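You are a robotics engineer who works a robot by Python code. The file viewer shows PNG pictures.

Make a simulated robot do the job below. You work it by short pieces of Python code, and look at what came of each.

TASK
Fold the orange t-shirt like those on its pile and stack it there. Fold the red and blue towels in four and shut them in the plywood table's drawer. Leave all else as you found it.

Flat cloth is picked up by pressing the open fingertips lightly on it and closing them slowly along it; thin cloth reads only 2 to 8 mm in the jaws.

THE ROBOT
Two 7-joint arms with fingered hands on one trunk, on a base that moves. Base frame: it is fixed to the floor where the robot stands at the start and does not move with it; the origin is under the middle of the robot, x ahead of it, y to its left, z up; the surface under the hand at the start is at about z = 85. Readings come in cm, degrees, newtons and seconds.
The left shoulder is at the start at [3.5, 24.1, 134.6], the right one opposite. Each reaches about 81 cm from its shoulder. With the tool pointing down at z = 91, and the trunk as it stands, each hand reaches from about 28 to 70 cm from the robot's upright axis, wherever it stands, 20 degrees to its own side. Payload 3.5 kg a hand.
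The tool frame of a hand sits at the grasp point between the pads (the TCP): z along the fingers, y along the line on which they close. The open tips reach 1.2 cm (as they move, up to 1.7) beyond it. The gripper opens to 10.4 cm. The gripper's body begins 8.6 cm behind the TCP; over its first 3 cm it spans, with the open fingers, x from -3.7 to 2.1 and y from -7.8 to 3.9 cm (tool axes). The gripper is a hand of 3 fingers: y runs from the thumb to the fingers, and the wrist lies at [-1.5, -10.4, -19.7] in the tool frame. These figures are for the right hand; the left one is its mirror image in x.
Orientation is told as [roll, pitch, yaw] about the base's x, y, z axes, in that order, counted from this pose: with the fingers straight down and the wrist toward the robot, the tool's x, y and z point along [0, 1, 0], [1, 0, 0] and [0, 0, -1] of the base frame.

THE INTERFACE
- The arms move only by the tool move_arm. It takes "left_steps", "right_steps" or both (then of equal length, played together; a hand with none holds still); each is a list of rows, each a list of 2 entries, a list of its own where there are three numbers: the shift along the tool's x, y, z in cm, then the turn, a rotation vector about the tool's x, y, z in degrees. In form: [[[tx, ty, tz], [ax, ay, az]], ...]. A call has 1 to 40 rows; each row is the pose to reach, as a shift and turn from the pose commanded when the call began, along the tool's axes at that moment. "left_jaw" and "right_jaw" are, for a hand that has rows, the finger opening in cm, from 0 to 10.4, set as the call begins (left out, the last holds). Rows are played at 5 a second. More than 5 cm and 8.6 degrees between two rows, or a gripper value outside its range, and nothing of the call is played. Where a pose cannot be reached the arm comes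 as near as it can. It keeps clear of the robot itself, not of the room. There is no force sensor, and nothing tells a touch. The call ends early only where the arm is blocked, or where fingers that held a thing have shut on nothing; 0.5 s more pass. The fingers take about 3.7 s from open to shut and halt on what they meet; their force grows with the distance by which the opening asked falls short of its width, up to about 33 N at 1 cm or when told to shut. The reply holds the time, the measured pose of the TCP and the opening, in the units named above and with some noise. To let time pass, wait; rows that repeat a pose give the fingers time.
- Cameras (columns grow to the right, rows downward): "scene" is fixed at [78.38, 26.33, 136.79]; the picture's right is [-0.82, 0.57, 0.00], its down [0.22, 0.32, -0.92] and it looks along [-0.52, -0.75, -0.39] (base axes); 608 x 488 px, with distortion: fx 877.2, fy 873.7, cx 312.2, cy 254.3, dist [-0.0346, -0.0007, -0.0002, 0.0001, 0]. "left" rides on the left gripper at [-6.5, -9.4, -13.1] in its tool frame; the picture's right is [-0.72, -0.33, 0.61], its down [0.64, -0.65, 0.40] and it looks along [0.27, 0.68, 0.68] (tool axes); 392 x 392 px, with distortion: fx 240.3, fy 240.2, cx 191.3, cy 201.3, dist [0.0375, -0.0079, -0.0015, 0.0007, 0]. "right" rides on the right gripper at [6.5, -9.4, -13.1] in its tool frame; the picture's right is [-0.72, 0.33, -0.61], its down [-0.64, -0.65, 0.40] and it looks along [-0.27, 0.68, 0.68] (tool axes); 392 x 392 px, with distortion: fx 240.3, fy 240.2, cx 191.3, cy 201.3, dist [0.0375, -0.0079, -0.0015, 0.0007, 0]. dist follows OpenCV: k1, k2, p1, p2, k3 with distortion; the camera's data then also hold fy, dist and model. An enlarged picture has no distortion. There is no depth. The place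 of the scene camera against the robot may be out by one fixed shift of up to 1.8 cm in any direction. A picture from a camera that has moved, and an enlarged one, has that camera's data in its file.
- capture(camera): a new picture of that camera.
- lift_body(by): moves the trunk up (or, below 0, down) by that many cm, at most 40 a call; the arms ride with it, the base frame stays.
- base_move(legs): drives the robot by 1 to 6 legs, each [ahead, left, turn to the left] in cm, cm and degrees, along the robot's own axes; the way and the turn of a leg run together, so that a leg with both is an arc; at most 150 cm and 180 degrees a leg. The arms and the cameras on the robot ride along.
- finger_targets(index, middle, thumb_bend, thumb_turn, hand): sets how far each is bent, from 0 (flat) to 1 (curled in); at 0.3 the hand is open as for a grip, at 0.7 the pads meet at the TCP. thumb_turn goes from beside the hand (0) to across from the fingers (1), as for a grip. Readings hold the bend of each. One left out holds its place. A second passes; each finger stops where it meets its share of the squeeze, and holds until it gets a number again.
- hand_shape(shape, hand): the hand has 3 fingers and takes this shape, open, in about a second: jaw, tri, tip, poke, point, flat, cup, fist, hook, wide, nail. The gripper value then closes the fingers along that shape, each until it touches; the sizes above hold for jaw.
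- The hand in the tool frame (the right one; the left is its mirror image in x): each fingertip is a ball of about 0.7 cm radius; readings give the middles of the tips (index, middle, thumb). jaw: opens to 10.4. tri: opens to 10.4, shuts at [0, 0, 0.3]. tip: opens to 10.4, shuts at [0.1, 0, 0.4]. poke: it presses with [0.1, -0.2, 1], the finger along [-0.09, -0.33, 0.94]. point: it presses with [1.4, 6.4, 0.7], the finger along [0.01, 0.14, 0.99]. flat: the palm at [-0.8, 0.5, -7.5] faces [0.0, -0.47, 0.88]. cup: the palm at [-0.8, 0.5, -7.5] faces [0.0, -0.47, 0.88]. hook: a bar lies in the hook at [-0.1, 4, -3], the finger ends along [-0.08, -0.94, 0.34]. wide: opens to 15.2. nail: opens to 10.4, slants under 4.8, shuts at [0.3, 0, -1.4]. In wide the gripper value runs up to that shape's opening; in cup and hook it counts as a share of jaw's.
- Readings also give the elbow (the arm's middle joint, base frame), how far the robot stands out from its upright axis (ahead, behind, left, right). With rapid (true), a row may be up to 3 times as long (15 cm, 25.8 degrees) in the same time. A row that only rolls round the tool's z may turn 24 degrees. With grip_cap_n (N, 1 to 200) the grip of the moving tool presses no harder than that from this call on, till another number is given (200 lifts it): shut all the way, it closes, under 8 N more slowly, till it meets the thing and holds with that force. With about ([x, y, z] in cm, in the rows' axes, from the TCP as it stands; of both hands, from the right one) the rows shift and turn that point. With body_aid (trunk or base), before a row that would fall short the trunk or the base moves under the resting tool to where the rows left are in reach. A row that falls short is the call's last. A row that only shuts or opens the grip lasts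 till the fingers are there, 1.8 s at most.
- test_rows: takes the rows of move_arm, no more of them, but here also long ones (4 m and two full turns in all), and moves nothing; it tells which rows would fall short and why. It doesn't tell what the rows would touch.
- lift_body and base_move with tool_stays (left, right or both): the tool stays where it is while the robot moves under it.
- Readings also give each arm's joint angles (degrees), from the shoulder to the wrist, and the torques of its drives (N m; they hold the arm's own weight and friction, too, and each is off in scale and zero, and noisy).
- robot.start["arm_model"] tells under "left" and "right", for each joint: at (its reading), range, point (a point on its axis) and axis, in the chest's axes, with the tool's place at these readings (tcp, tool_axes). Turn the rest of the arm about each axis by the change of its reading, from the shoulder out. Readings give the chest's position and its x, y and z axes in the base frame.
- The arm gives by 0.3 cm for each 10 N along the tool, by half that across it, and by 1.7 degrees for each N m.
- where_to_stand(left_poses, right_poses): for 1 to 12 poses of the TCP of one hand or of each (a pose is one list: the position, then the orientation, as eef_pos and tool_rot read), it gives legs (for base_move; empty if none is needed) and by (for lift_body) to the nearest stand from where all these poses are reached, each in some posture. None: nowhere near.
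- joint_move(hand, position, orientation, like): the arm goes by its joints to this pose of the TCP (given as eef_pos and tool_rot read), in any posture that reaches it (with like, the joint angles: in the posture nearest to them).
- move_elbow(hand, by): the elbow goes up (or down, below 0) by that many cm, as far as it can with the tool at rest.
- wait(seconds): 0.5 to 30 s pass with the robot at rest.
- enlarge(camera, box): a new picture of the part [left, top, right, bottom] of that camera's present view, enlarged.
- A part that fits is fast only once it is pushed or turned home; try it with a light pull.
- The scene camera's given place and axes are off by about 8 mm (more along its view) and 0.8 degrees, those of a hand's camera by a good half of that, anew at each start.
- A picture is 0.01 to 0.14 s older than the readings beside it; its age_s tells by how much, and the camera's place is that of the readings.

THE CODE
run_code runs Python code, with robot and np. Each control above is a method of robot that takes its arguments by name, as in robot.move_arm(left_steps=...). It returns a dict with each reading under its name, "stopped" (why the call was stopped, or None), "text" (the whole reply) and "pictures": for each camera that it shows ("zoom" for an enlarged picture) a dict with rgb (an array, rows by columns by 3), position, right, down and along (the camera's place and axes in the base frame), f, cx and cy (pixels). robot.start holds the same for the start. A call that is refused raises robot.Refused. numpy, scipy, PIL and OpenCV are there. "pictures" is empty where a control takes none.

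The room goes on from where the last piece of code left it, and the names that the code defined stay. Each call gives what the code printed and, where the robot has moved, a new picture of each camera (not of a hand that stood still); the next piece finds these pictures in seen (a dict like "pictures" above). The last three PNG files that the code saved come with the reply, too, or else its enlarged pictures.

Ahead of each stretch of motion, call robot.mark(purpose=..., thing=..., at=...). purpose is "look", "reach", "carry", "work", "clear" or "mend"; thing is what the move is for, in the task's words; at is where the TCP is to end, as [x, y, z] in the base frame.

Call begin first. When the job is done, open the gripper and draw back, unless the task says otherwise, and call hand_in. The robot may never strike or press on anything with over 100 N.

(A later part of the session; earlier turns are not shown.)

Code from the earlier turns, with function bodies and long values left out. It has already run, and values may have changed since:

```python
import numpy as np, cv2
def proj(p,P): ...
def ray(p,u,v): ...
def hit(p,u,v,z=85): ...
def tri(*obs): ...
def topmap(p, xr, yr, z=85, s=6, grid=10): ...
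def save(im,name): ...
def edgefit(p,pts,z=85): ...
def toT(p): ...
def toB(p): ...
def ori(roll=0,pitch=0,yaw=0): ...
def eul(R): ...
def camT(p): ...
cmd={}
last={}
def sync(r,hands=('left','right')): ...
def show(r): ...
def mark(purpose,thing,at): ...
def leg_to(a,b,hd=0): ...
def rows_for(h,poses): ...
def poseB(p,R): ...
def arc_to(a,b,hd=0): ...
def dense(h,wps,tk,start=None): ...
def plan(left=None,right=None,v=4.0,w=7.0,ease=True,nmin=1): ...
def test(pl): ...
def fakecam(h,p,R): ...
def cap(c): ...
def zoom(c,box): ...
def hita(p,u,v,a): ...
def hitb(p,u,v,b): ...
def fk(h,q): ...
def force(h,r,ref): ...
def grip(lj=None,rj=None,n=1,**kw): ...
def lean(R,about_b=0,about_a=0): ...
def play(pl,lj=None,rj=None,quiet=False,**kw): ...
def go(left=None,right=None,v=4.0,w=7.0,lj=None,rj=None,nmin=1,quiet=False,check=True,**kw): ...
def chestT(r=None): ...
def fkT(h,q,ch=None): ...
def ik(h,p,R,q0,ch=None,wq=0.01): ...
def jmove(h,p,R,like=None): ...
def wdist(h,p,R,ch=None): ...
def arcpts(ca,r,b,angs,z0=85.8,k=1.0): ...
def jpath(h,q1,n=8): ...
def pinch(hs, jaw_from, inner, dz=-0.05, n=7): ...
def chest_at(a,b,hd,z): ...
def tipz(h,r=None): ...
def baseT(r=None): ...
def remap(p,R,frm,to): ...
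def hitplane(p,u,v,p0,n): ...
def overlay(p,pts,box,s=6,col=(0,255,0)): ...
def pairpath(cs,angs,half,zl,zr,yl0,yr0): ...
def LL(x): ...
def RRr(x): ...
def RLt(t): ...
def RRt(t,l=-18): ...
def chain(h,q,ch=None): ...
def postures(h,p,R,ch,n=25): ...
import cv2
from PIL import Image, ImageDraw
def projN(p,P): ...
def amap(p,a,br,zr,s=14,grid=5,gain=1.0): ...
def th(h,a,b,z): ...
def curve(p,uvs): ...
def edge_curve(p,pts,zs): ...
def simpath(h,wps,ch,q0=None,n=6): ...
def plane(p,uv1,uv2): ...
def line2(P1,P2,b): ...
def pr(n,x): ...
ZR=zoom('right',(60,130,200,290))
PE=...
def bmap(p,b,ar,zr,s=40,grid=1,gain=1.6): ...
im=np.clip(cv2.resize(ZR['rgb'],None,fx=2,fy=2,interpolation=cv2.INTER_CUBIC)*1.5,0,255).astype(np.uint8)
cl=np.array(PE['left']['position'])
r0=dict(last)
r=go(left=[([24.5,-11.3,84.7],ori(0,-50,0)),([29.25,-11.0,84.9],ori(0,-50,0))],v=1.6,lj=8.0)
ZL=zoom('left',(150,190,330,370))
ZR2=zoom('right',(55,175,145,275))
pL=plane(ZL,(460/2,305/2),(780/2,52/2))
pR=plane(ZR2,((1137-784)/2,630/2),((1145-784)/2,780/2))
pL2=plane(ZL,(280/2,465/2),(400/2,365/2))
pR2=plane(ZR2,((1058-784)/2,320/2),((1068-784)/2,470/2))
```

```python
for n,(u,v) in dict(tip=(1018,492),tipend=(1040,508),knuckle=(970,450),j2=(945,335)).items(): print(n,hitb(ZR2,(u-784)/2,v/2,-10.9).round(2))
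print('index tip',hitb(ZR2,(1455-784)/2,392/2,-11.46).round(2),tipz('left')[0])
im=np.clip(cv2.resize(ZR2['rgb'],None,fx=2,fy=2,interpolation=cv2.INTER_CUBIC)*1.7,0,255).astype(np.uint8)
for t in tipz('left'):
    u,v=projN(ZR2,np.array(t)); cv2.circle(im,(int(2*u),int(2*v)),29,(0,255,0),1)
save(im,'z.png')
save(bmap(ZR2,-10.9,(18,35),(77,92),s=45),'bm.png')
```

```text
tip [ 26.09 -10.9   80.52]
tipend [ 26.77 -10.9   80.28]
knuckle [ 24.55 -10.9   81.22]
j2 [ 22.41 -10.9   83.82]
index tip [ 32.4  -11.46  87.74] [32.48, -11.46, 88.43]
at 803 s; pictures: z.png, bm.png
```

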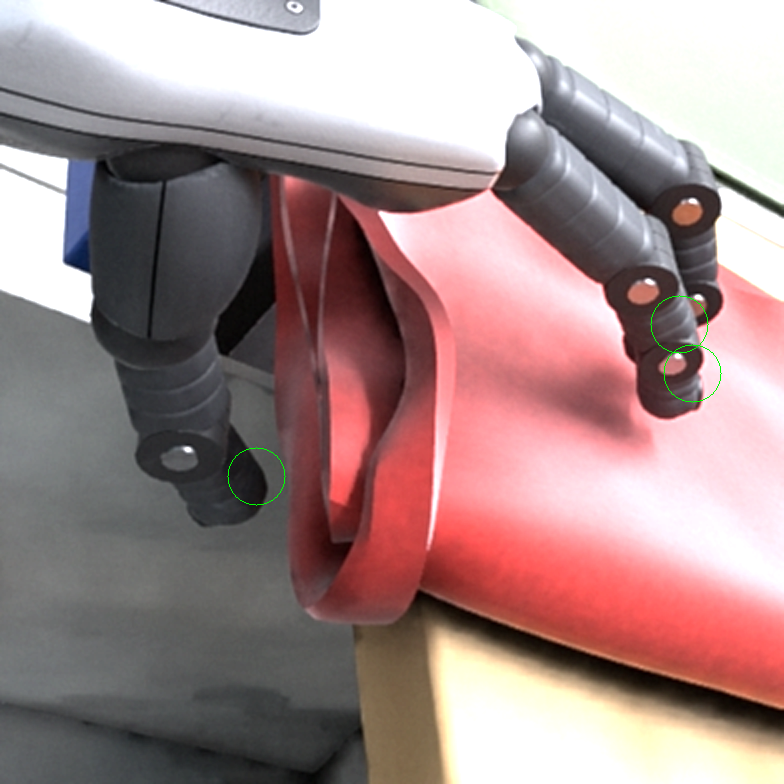

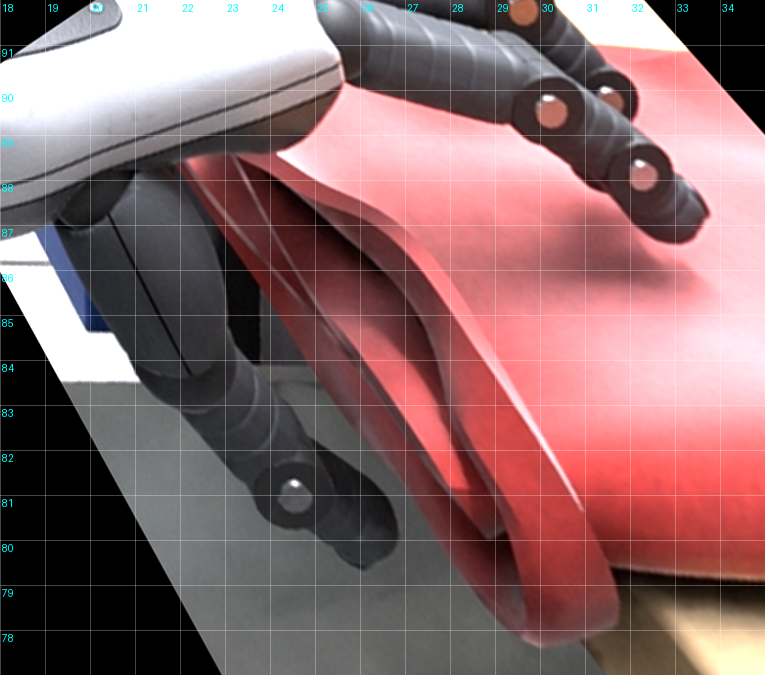

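```python
r0=dict(last)
off=np.array([3.0,0,3.77])
TP=[(27.6,81.15),(27.5,81.75),(26.9,82.15),(26.6,82.9),(26.5,84.3)]
pl={'left':[(np.array([a,-11.0,z])+off,ori(0,-50,0)) for a,z in [(27.0,81.1),(27.6,81.15),(27.55,81.6),(27.4,81.8),(26.9,82.1),(26.6,82.5),(26.55,83.1),(26.5,83.8),(26.5,84.3)]]}
r=play(pl)
print(tipz('left'),r['left_fingertips'],force('left',r,r0)[0])
ZL=zoom('left',(150,190,330,370)); ZR2=zoom('right',(55,175,145,275))
save(np.clip(np.hstack([cv2.resize(z_['rgb'],None,fx=2,fy=2,interpolation=cv2.INTER_CUBIC) for z_ in (ZL,ZR2)])*1.7,0,255).astype(np.uint8),'z.png')
```

```text
left T [ 29.41 -10.87  88.25] rot [  0.2 -49.7  -0.2] gap 7.94 elbow [-15.   6.  88.] q [10.3, 14.5, -31.1, 113.5, -49.8, -40.2, 59.0]
right T [ 19.95 -32.96 101.54] rot [ -0.3 -30.1  62. ] gap 5.89 elbow [ -3. -73. 109.] q [63.4, 60.3, -57.0, 127.9, 77.4, -34.1, -0.2]
t 805.2 base T [-25.9 -24.4] 0.4 chest [-20.2 -24.2 117.5] bow 8.8 travel [-26.9, 48.5] out [60.0, 24.0, 37.0, 56.0] stopped None
[[32.73, -11.41, 91.62], [32.74, -9.74, 91.67], [26.48, -10.84, 84.33]] [[-0.53, 4.72, 0.35], [1.14, 4.76, 0.33], [0.02, -4.88, 0.3]] [-3.2 -0.7  0.4]
at 805 s; pictures: scene, left, z.png
```

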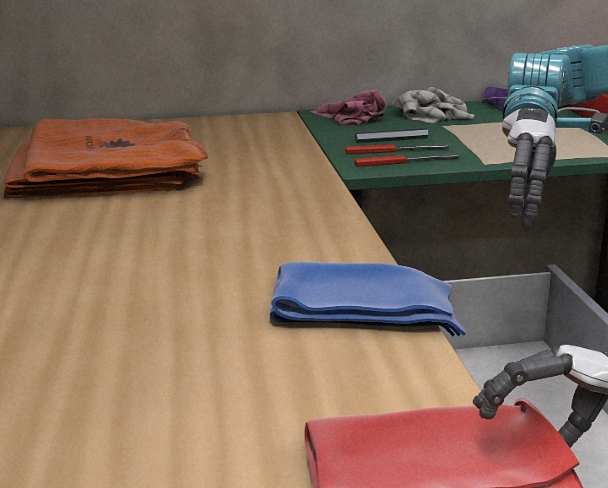

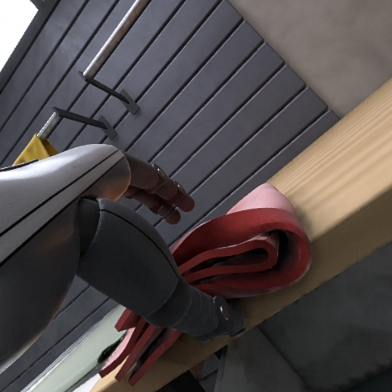

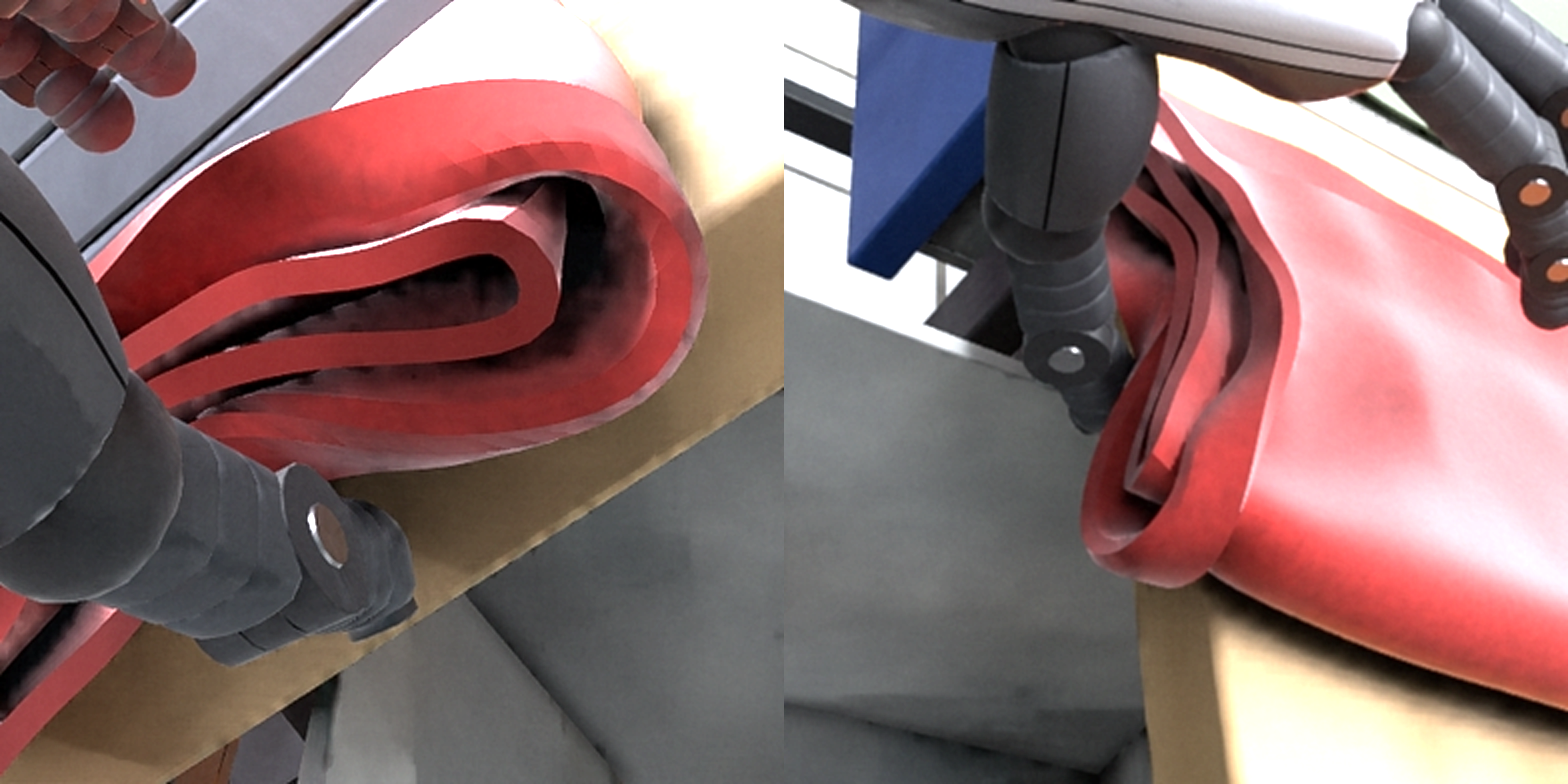

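```python
def clamp_rows(h,Tpts,b,R,y0,y1,n,corr=(0.08,0,-0.15)):
    rows=[]
    for i in range(1,n+1):
        y=max(y1,y0-0.28*i); s=min(1,i/(n-3))
        T=np.array([np.interp(s,np.linspace(0,1,len(Tpts)),[p[k] for p in Tpts]) for k in range(3)])
        rows.append((T+y*R[:,1]-0.35*R[:,2]+np.array(corr),R))
    return {h:rows}
mark('work','red towel',[27.8,-11,87])
pl=clamp_rows('left',[(26.5,-11,84.3),(26.45,-11,85.3),(26.75,-11,85.75),(27.2,-11,85.8)],-11,ori(0,-50,0),4.88,1.35,14)
r=play(pl,lj=0)
print(tipz('left'),r['left_fingertips'],force('left',r,r0)[0])
ZL=zoom('left',(130,170,330,370)); ZR2=zoom('right',(55,175,145,275))
save(np.clip(np.hstack([cv2.resize(z_['rgb'],None,fx=2,fy=2,interpolation=cv2.INTER_CUBIC) for z_ in (ZL,ZR2)])*1.7,0,255).astype(np.uint8),'z.png')
```

```text
left T [ 27.82 -10.91  87.16] rot [  0.1 -49.9  -0.1] gap 0.0 elbow [-17.   6.  88.] q [6.5, 14.0, -30.7, 114.3, -53.9, -38.5, 61.3]
right T [ 19.95 -32.96 101.54] rot [ -0.3 -30.1  62. ] gap 5.89 elbow [ -3. -73. 109.] q [63.4, 60.3, -57.0, 127.9, 77.4, -34.1, -0.2]
t 808.5 base T [-25.9 -24.4] 0.4 chest [-20.2 -24.2 117.5] bow 8.8 travel [-26.9, 48.5] out [56.0, 24.0, 36.0, 56.0] stopped None
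[[28.46, -11.45, 87.17], [28.59, -9.77, 87.29], [26.93, -10.92, 85.49]] [[-0.54, 0.42, 0.48], [1.14, 0.59, 0.5], [-0.02, -1.85, 0.39]] [-2.4  0.1  2.9]
at 809 s; pictures: scene, left, z.png
```

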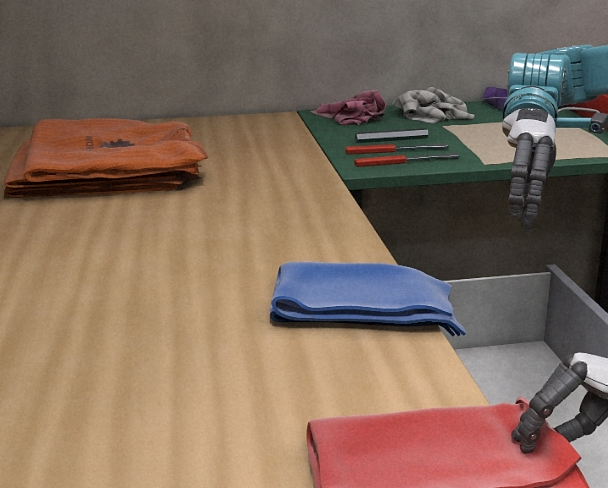

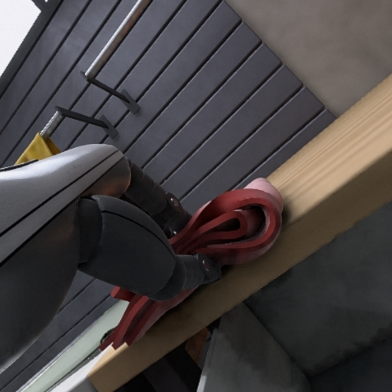

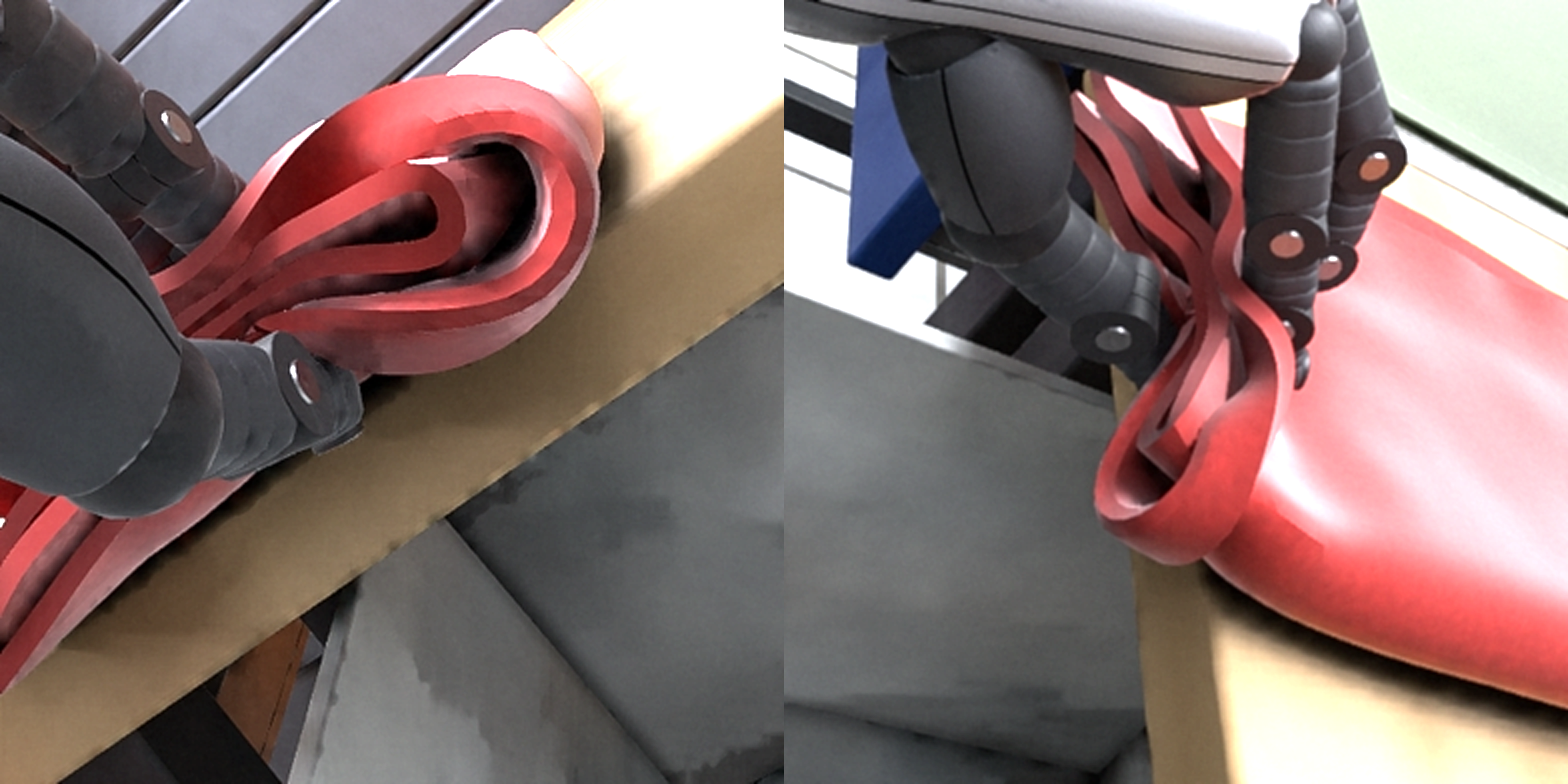

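```python
mark('carry','red towel',[26,-17,111])
W=dict(left=[([28.2,-11,93],ori(0,-44,0)),([29,-12,102],ori(0,-32,-4)),([27,-16,111.5],ori(0,-20,-16))],
       right=[([21,-46,102],ori(0,-26,58)),([22,-60,102],ori(0,-20,54)),([23,-73,102],ori(0,-15,50))])
t=test(plan(**W,v=3.2,w=6)); print(t)
if t.startswith('every'):
    r=go(**W,v=3.2,w=6)
    print(r['left_fingertips'])
```

```text
every row is in reach
left fingertips at the last pose, as now bent (base frame): [[18.1, -26.5, 111.3], [19.4, -25.0, 111.4], [17.0, -24.8, 110.8]]
right fingertips at the last pose, as now bent (base frame): [[-6.1, -73.8, 102.6], [-5.3, -75.3, 102.6], [-12.3, -77.5, 100.7]]
left T [ 27.   -15.89 111.67] rot [  0.2 -19.8 -16. ] gap 0.0 elbow [  8.   6. 104.] q [67.5, 14.2, -32.0, 122.8, 26.3, -108.0, 34.2]
right T [ 22.95 -72.92 102.03] rot [  0.2 -15.3  50.1] gap 5.89 elbow [-12. -78. 115.] q [58.4, 83.2, -41.5, 75.0, 130.0, -71.7, -65.3]
t 812.5 base T [-25.9 -24.4] 0.4 chest [-20.2 -24.2 117.5] bow 8.8 travel [-26.9, 48.5] out [56.0, 24.0, 37.0, 68.0] stopped None
[[-0.75, 0.38, 0.57], [1.19, 0.4, 0.41], [-0.12, -1.61, 0.35]]
at 813 s; pictures: scene, right, left
```

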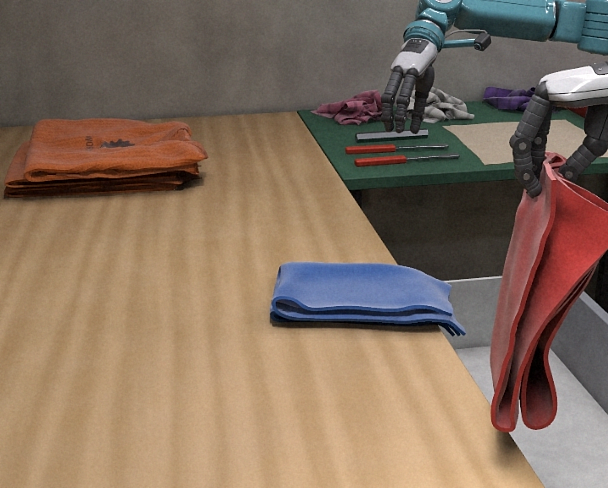

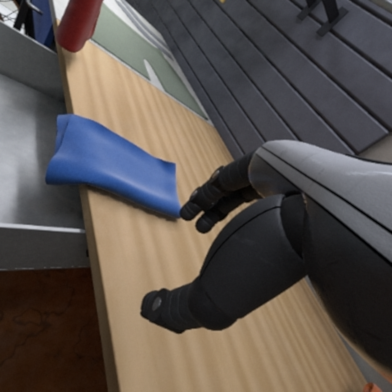

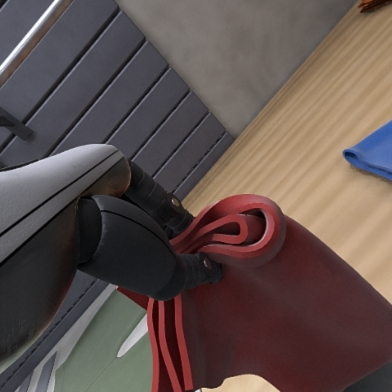

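```python
ZS=zoom('scene',(440,130,608,450)); save(np.clip(ZS['rgb']*1.3,0,255).astype(np.uint8),'z3.png')
S=cap('scene'); print(hitb(S,503,432,-7.5).round(1),hitb(S,540,428,-7.5).round(1))
Rr=cap('right'); print(tri((Rr,72,52),(S,497,370)))
W=dict(left=[([17,-32,109],ori(0,-15,-55)),([14,-48,101],ori(0,-13,-82)),([13.8,-53.5,94],ori(0,-14,-88)),([13.8,-49,85],ori(0,-22,-88)),([13.8,-41,78],ori(0,-30,-88)),([13.8,-35.5,75],ori(0,-34,-88)),([13.8,-30,76],ori(0,-30,-88))])
print(test(plan(**W,v=3.2,w=7)))
print([hit(Rr,u,v,85.5).round(1).tolist() for u,v in [(46,182),(50,160),(57,135),(57,116),(75,114),(80,184),(176,163),(178,218)]])
print('right wall',[hit(Rr,u,v,80.8).round(1).tolist() for u,v in [(0,224),(84,230)]])
```

```text
[30.8 -7.5 89.6] [27.1 -7.5 89.5]
(array([ 26.7151638 , -19.8403328 ,  88.58342255]), [0.28, 0.28])
every row is in reach
left fingertips at the last pose, as now bent (base frame): [[-0.7, -33.2, 75.9], [1.1, -33.8, 76.0], [0.5, -31.7, 75.0]]
[[20.9, -54.4, 85.5], [21.7, -50.2, 85.5], [23.1, -44.2, 85.5], [23.5, -39.3, 85.5], [26.8, -36.6, 85.5], [25.5, -53.5, 85.5], [52.4, -39.2, 85.5], [44.9, -57.1, 85.5]]
right wall [[17.4, -58.4, 80.8], [27.7, -58.5, 80.8]]
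at 815 s; pictures: scene, z3.png
```

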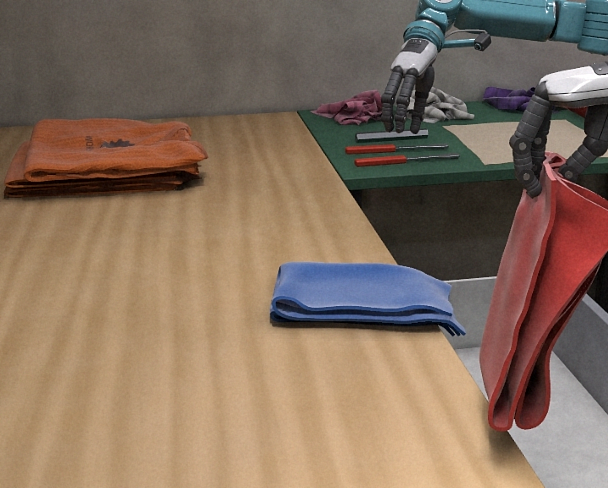

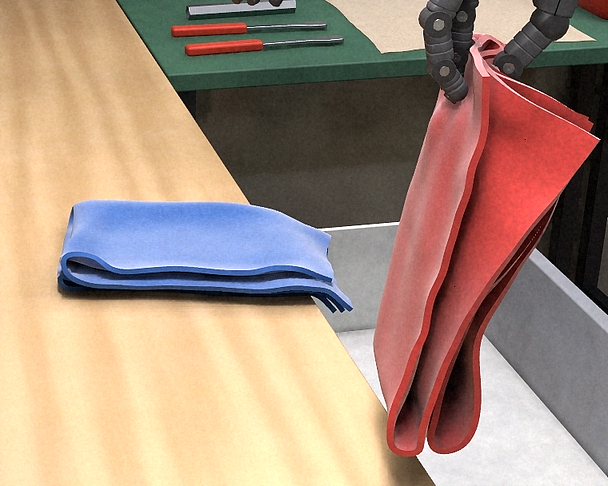

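```python
mark('carry','red towel',[13.5,-53.5,93])
W=dict(left=[([16.5,-32,110],ori(0,-15,-55)),([13.3,-49,106],ori(0,-12,-84)),([13.2,-53.6,99],ori(0,-12,-88)),([13.3,-53.8,93],ori(0,-13,-88))])
t=test(plan(**W,v=2.8,w=6)); print(t)
if t.startswith('every'):
    r=go(**W,v=2.8,w=6)
    print(r['left_fingertips'])
    ZS=zoom('scene',(400,170,608,420)); save(np.clip(ZS['rgb']*1.3,0,255).astype(np.uint8),'z3.png')
    Rr=cap('right'); save(np.clip(cv2.resize(Rr['rgb'],None,fx=2,fy=2,interpolation=cv2.INTER_CUBIC)*1.4,0,255).astype(np.uint8),'z.png')
```

```text
every row is in reach
left fingertips at the last pose, as now bent (base frame): [[-10.9, -54.6, 92.7], [-9.2, -55.3, 92.8], [-9.6, -53.0, 92.4]]
left T [ 13.19 -53.67  93.17] rot [ -0.2 -12.7 -87.9] gap 0.0 elbow [  9. -12. 112.] q [87.8, -17.1, -91.3, 68.2, 82.8, -38.3, -4.2]
right T [ 22.95 -72.93 102.02] rot [  0.1 -15.2  50.1] gap 5.89 elbow [-12. -78. 115.] q [58.5, 83.4, -41.4, 75.2, 130.0, -71.7, -65.1]
t 819.8 base T [-25.9 -24.4] 0.4 chest [-20.1 -24.2 117.4] bow 8.9 travel [-26.9, 48.5] out [54.0, 24.0, 31.0, 68.0] stopped None
[[-0.75, 0.38, 0.57], [1.19, 0.4, 0.41], [-0.3, -1.47, 0.5]]
at 821 s; pictures: scene, left, z3.png, z.png
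```

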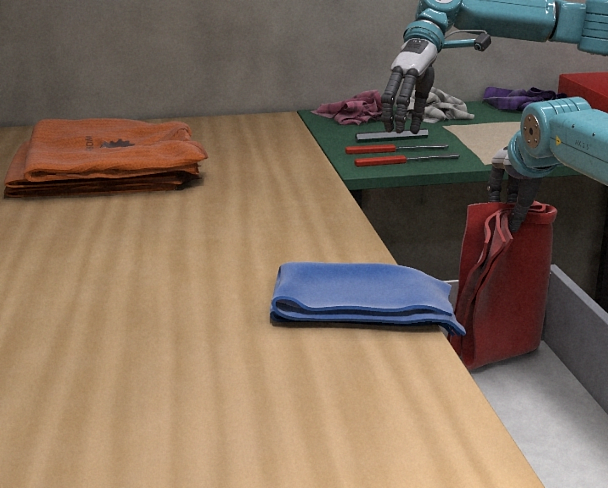

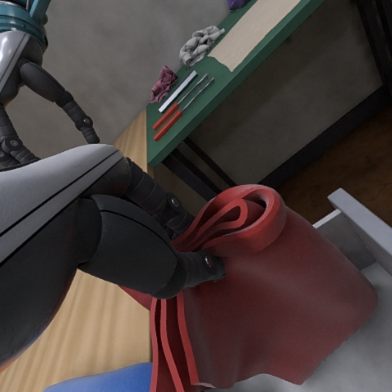

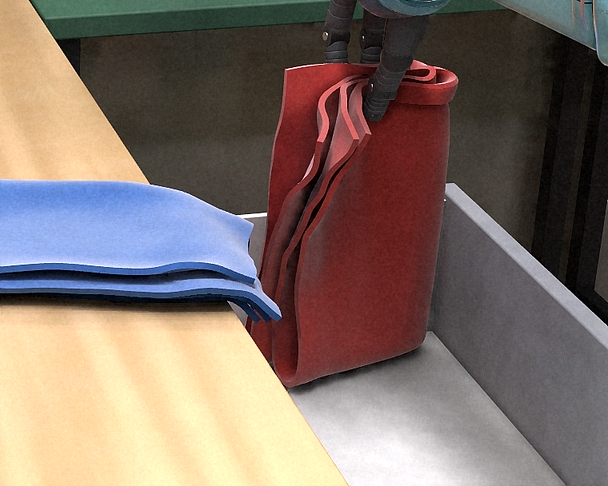

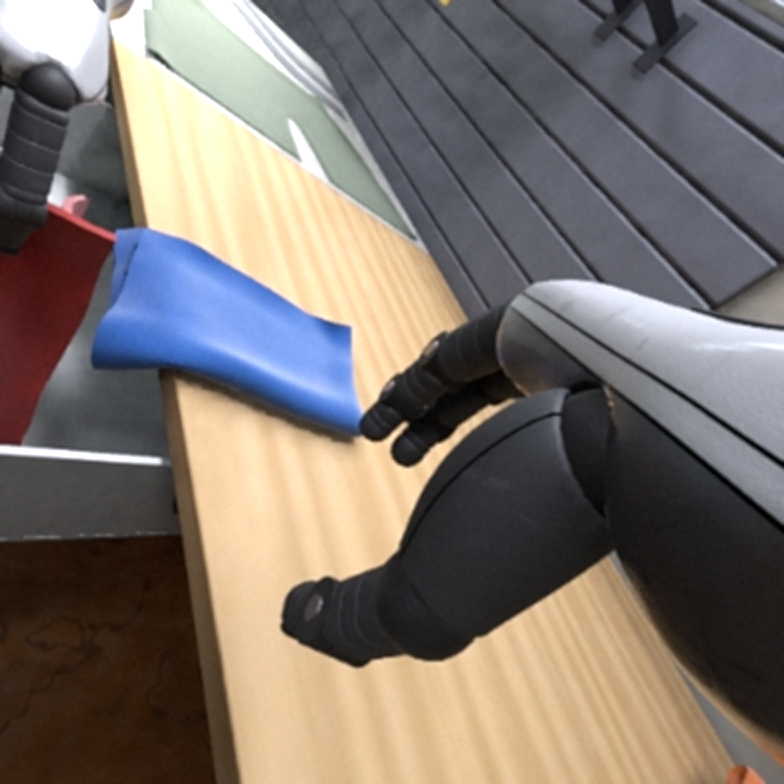

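```python
mark('carry','red towel',[14,-40,77.5])
W=dict(left=[([13.6,-53.3,90.5],ori(0,-15,-88)),([14,-49.8,85],ori(0,-22,-88)),([14.3,-43.5,79.5],ori(0,-29,-88)),([14.3,-40,77.5],ori(0,-32,-88))])
o=simpath('left',[cmd['left']]+[(np.array(p,float),R) for p,R in W['left']]+[(np.array([14.3,-36,75]),ori(0,-34,-88)),(np.array([14.3,-30,75.5]),ori(0,-30,-88))],chestT())
for x in o: print(x[:3],chain('left',np.array(x[0],float))[3:7].round(0).tolist())
t=test(plan(**W,v=2,w=5)); print(t)
if t.startswith('every'):
    r=go(**W,v=2,w=5)
    print(r['left_fingertips'])
    ZS=zoom('scene',(420,250,608,450)); save(np.clip(ZS['rgb']*1.3,0,255).astype(np.uint8),'z3.png')
    L=cap('left'); save(np.clip(cv2.resize(L['rgb'],None,fx=2,fy=2,interpolation=cv2.INTER_CUBIC)*1.4,0,255).astype(np.uint8),'z.png')
```

```text
([84, -15, -93, 68, 81, -34, -7], 0.0, 51.3) [[9.0, -11.0, 110.0], [13.0, -19.0, 108.0], [15.0, -38.0, 107.0], [15.0, -42.0, 103.0]]
([75, -6, -96, 74, 80, -23, -14], 0.0, 49.8) [[9.0, -6.0, 105.0], [12.0, -14.0, 102.0], [15.0, -33.0, 99.0], [15.0, -37.0, 96.0]]
([61, 7, -89, 78, 96, -18, -46], 0.02, 48.7) [[6.0, 1.0, 99.0], [10.0, -7.0, 95.0], [15.0, -25.0, 92.0], [16.0, -30.0, 89.0]]
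([52, 12, -81, 79, 105, -23, -65], 0.01, 48.4) [[3.0, 3.0, 95.0], [8.0, -3.0, 92.0], [15.0, -21.0, 88.0], [15.0, -26.0, 87.0]]
([45, 16, -73, 78, 112, -29, -80], 0.0, 48.7) [[-0.0, 6.0, 94.0], [6.0, -1.0, 90.0], [15.0, -16.0, 86.0], [15.0, -22.0, 84.0]]
([47, 26, -75, 87, 110, -29, -74], 0.0, 46.1) [[-0.0, 11.0, 95.0], [6.0, 5.0, 91.0], [15.0, -11.0, 87.0], [15.0, -16.0, 85.0]]
every row is in reach
left fingertips at the last pose, as now bent (base frame): [[-4.4, -42.5, 77.4], [-2.6, -43.2, 77.5], [-3.4, -41.1, 76.5]]
left T [ 14.17 -39.86  77.62] rot [  0.  -31.8 -88.1] gap 0.0 elbow [ 3.  4. 96.] q [51.8, 12.2, -80.2, 79.6, 102.7, -23.6, -63.4]
right T [ 22.95 -72.93 102.  ] rot [  0.2 -15.2  50.1] gap 5.89 elbow [-12. -78. 115.] q [58.4, 83.3, -41.5, 75.1, 130.0, -71.6, -65.2]
t 824.2 base T [-25.9 -24.4] 0.4 chest [-20.2 -24.2 117.4] bow 8.9 travel [-26.9, 48.5] out [54.0, 24.0, 34.0, 68.0] stopped None
[[-0.71, 0.49, 0.52], [1.06, 0.32, 0.48], [-0.3, -1.48, 0.43]]
at 825 s; pictures: scene, left, z3.png, z.png
```

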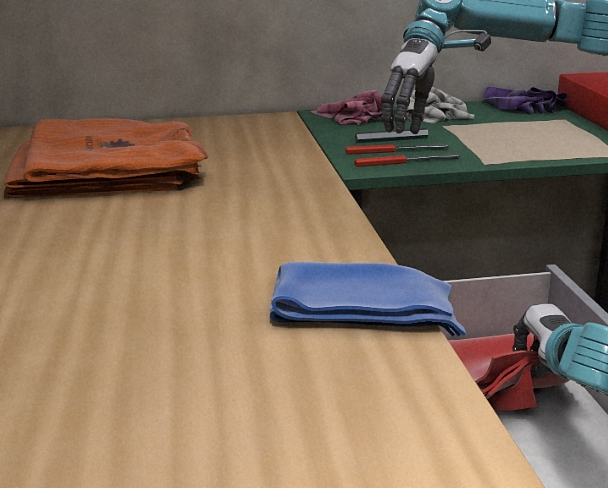

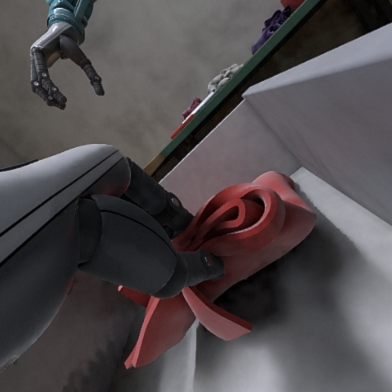

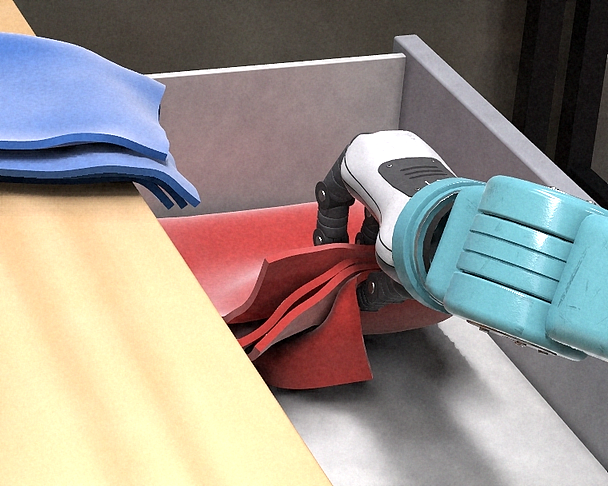

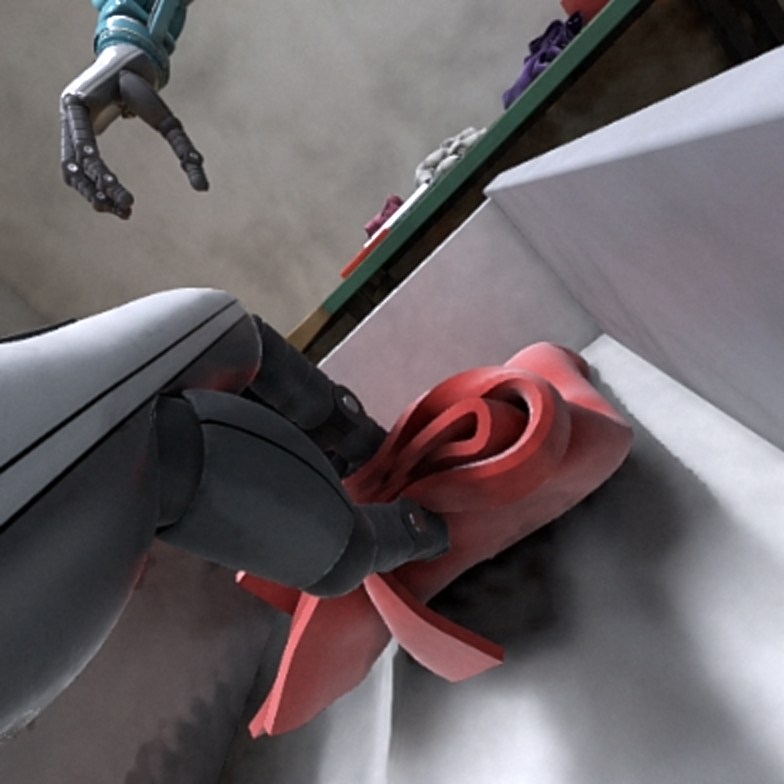

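```python
pr('corner',tri((L,503/2,658/2),(ZS,371,377)))
pr('bend',tri((L,455/2,682/2),(ZS,300,390)))
print([hit(L,u/2,v/2,69.7).round(1).tolist() for u,v in [(603,335),(783,455),(632,440),(600,495),(510,615),(460,660),(397,650),(387,783)]])
print([hit(ZS,u,v,70).round(1).tolist() for u,v in [(371,385),(300,392),(275,388),(450,318),(375,338)]])
print([hitb(L,u/2,v/2,-38.5).round(1).tolist() for u,v in [(503,658),(440,622),(375,577),(253,735),(237,577)]])
save(np.clip(topmap(L,(0,40),(-62,-25),70,s=18,grid=5)*1.4,0,255).astype(np.uint8),'t.png')
```

```text
corner [ 13.5 -35.6  73. ] [0.45, 0.45]
bend [ 16.6 -37.5  71.3] [0.43, 0.43]
[[3.6, -58.1, 69.7], [3.6, -40.9, 69.7], [6.8, -46.4, 69.7], [9.3, -44.4, 69.7], [15.0, -41.2, 69.7], [17.8, -40.5, 69.7], [21.7, -43.2, 69.7], [21.8, -37.3, 69.7]]
[[11.8, -38.3, 70.0], [16.0, -38.4, 70.0], [17.3, -39.0, 70.0], [4.2, -44.2, 70.0], [9.5, -42.9, 70.0]]
[[15.2, -38.5, 70.7], [15.8, -38.5, 73.4], [16.1, -38.5, 76.3], [25.6, -38.5, 73.8], [19.9, -38.5, 79.5]]
at 825 s; pictures: t.png
```

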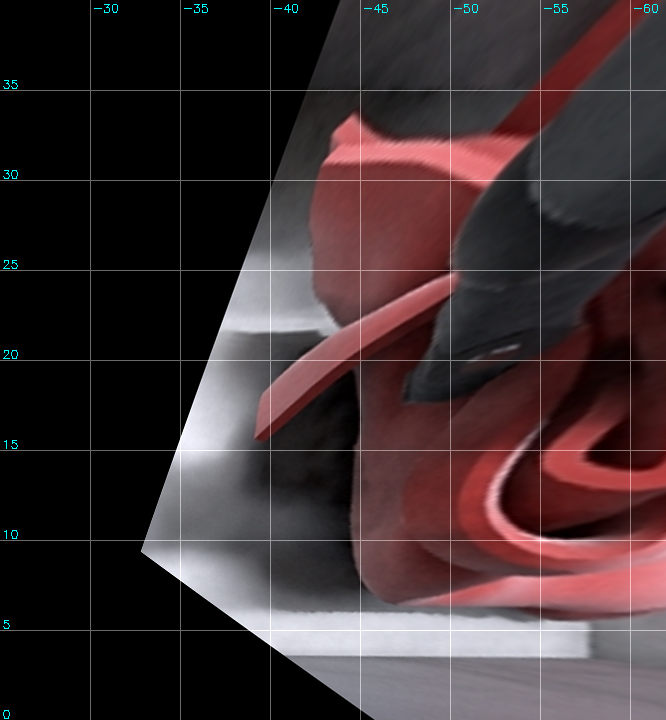

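```python
mark('carry','red towel',[18.3,-37,74.5])
W=dict(left=[([17.6,-38.3,77.6],ori(0,-31,-87)),([18.5,-37.4,76.2],ori(0,-30,-86)),([18.4,-37.0,74.6],ori(0,-30,-86))])
t=test(plan(**W,v=1.5,w=5)); print(t)
if t.startswith('every'):
    r=go(**W,v=1.5,w=5)
    print(r['left_fingertips'])
    ZS=zoom('scene',(420,250,608,450)); save(np.clip(ZS['rgb']*1.3,0,255).astype(np.uint8),'z3.png')
    L=cap('left'); save(np.clip(cv2.resize(L['rgb'],None,fx=2,fy=2,interpolation=cv2.INTER_CUBIC)*1.4,0,255).astype(np.uint8),'z.png')
```

```text
every row is in reach
left fingertips at the last pose, as now bent (base frame): [[0.6, -41.5, 74.6], [2.3, -42.0, 74.6], [1.5, -40.1, 73.7]]
left T [ 18.24 -36.89  74.73] rot [ -0.3 -30.1 -86.1] gap 0.0 elbow [ 2.  3. 95.] q [49.6, 11.0, -73.6, 68.7, 110.3, -30.6, -76.4]
right T [ 22.95 -72.92 102.01] rot [  0.2 -15.2  50.1] gap 5.89 elbow [-12. -78. 115.] q [58.4, 83.3, -41.5, 75.1, 130.0, -71.6, -65.2]
t 826.2 base T [-25.9 -24.4] 0.4 chest [-20.2 -24.2 117.5] bow 8.8 travel [-26.9, 48.5] out [54.0, 24.0, 34.0, 68.0] stopped None
[[-0.71, 0.49, 0.52], [1.06, 0.32, 0.48], [-0.26, -1.51, 0.44]]
at 826 s; pictures: scene, left, z3.png, z.png
```

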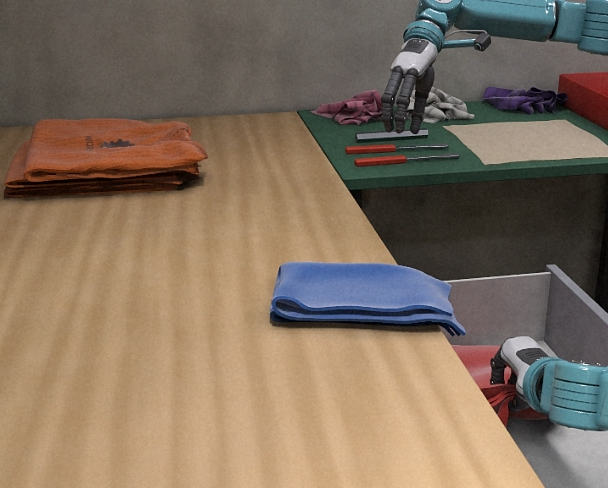

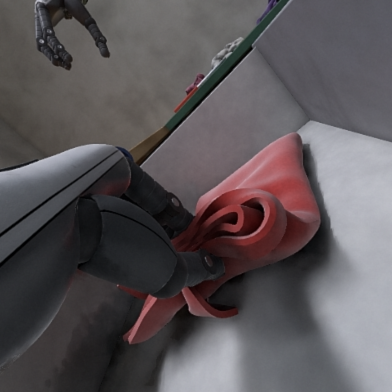

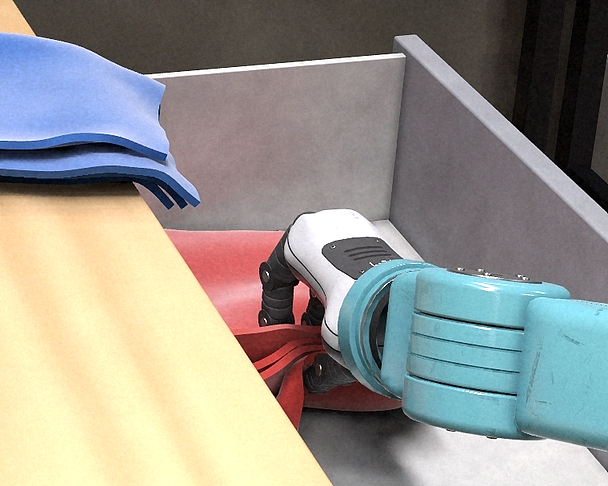

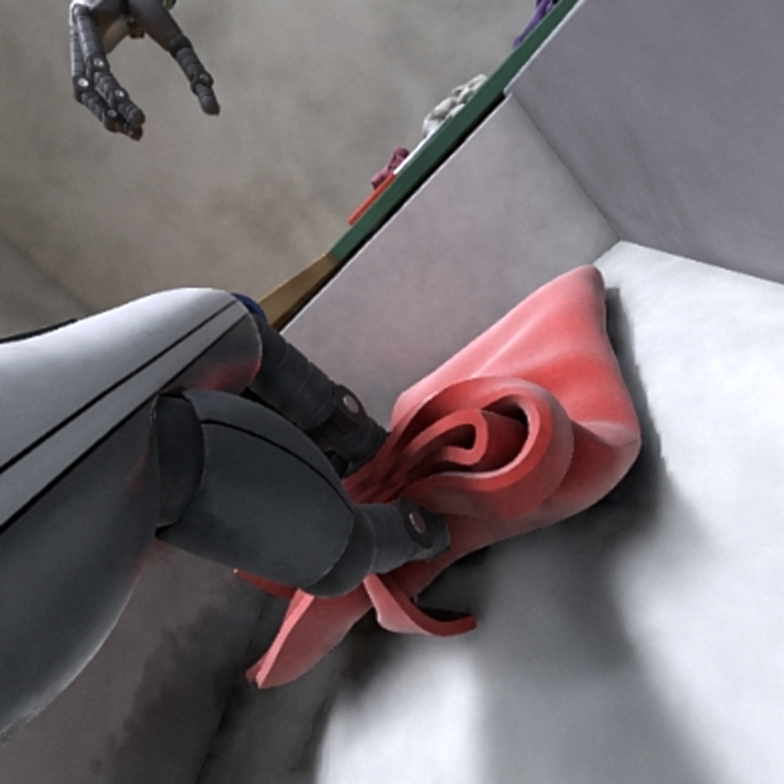

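```python
mark('carry','red towel',[12.3,-37,74.4])
W=dict(left=[([15,-37.2,74.7],ori(0,-31,-91)),([12.1,-37.2,74.5],ori(0,-32,-99))])
t=test(plan(**W,v=1.3,w=4)); print(t)
if t.startswith('every'):
    r=go(**W,v=1.3,w=4)
    print(r['left_fingertips'])
    ZS=zoom('scene',(420,250,608,450)); save(np.clip(ZS['rgb']*1.3,0,255).astype(np.uint8),'z3.png')
    L=cap('left'); save(np.clip(cv2.resize(L['rgb'],None,fx=2,fy=2,interpolation=cv2.INTER_CUBIC)*1.4,0,255).astype(np.uint8),'z.png'); print(np.round(L['position'],1))
```

```text
every row is in reach
left fingertips at the last pose, as now bent (base frame): [[-5.3, -38.9, 74.5], [-3.7, -39.8, 74.5], [-4.0, -37.7, 73.5]]
left T [ 11.99 -37.06  74.68] rot [ -0.3 -31.9 -98.8] gap 0.0 elbow [ 1.  3. 94.] q [46.6, 11.8, -73.0, 72.4, 111.9, -40.3, -83.5]
right T [ 22.95 -72.92 102.01] rot [  0.2 -15.2  50.1] gap 5.89 elbow [-12. -78. 115.] q [58.4, 83.3, -41.5, 75.1, 130.0, -71.6, -65.2]
t 828.0 base T [-25.9 -24.4] 0.4 chest [-20.2 -24.2 117.5] bow 8.8 travel [-26.9, 48.5] out [54.0, 24.0, 35.0, 68.0] stopped None
[[-0.71, 0.49, 0.52], [1.06, 0.32, 0.48], [-0.43, -1.38, 0.42]]
[  7.9 -21.4  80.9]
at 828 s; pictures: scene, left, z3.png, z.png
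```

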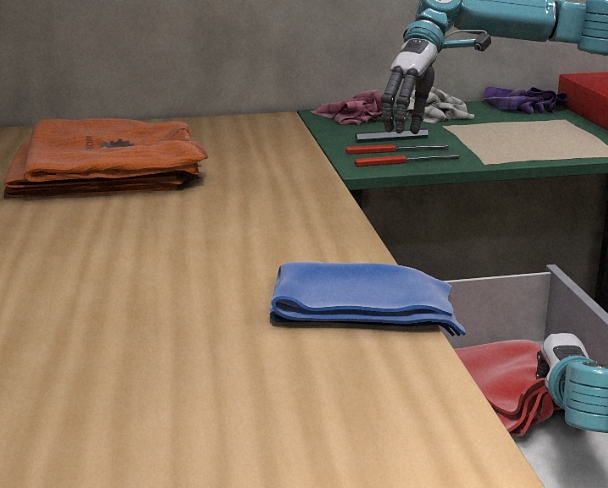

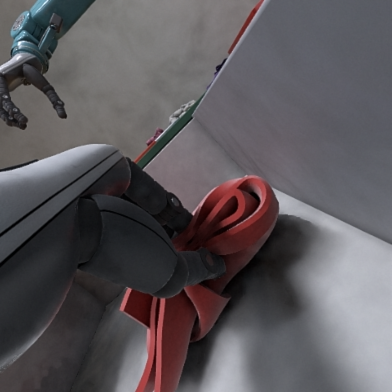

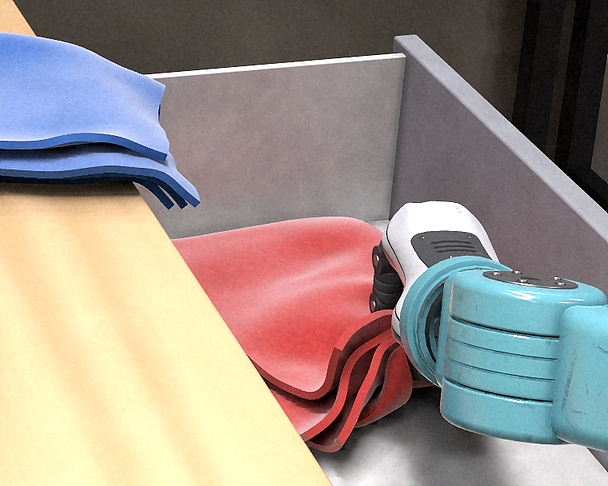

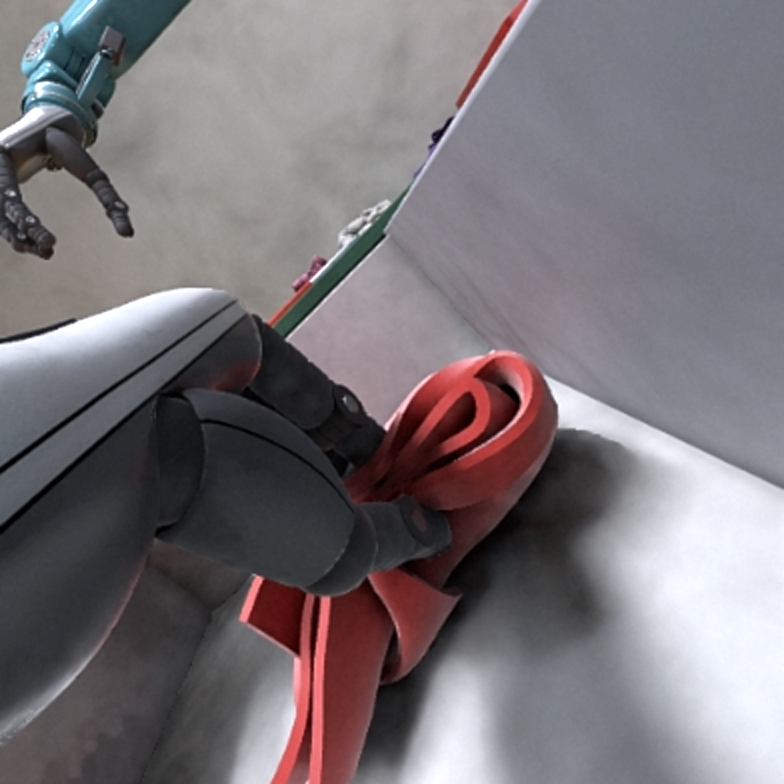

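```python
mark('mend','red towel',[12.8,-39.5,80.3])
W=dict(left=[([13,-38.5,78],lean(ori(0,-30,-94),14)),([12.8,-39.7,80.3],lean(ori(0,-28,-90),36))])
o=simpath('left',[cmd['left']]+[(np.array(p,float),R) for p,R in W['left']]+[(np.array([12.8,-37.5,76]),lean(ori(0,-30,-90),34))],chestT())
for x in o: print(x[:3],chain('left',np.array(x[0],float))[3:7].round(0).tolist())
t=test(plan(**W,v=1.6,w=5)); print(t)
if t.startswith('every'):
    r=go(**W,v=1.6,w=5)
    print(r['left_fingertips'])
    ZS=zoom('scene',(420,250,608,450)); save(np.clip(ZS['rgb']*1.3,0,255).astype(np.uint8),'z3.png')
    L=cap('left'); save(np.clip(cv2.resize(L['rgb'],None,fx=2,fy=2,interpolation=cv2.INTER_CUBIC)*1.4,0,255).astype(np.uint8),'z.png'); print(np.round(L['position'],1))
```

```text
([52, 10, -75, 71, 114, -41, -66], 0.0, 50.5) [[3.0, 2.0, 96.0], [9.0, -4.0, 92.0], [19.0, -20.0, 89.0], [18.0, -25.0, 87.0]]
([56, 5, -75, 62, 121, -48, -50], 0.0, 52.8) [[4.0, -0.0, 97.0], [11.0, -6.0, 93.0], [21.0, -21.0, 90.0], [20.0, -26.0, 88.0]]
([51, 5, -72, 56, 123, -50, -61], 0.0, 53.8) [[3.0, -0.0, 95.0], [9.0, -5.0, 91.0], [21.0, -19.0, 85.0], [20.0, -24.0, 83.0]]
every row is in reach
left fingertips at the last pose, as now bent (base frame): [[-5.7, -41.6, 80.7], [-4.2, -42.1, 79.7], [-5.2, -40.0, 79.9]]
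left T [ 12.69 -39.58  80.5 ] rot [-39.4 -22.3 -72.8] gap 0.0 elbow [ 5. -0. 97.] q [56.6, 5.2, -76.2, 62.5, 122.2, -48.0, -49.3]
right T [ 22.95 -72.92 102.01] rot [  0.2 -15.2  50.1] gap 5.89 elbow [-12. -78. 115.] q [58.4, 83.3, -41.5, 75.1, 130.0, -71.6, -65.2]
t 830.3 base T [-25.9 -24.4] 0.4 chest [-20.2 -24.2 117.5] bow 8.8 travel [-26.9, 48.5] out [54.0, 24.0, 31.0, 68.0] stopped None
[[-0.71, 0.49, 0.52], [1.06, 0.32, 0.48], [-0.36, -1.39, 0.41]]
[ 11.7 -25.2  90.1]
at 830 s; pictures: scene, left, z3.png, z.png
```

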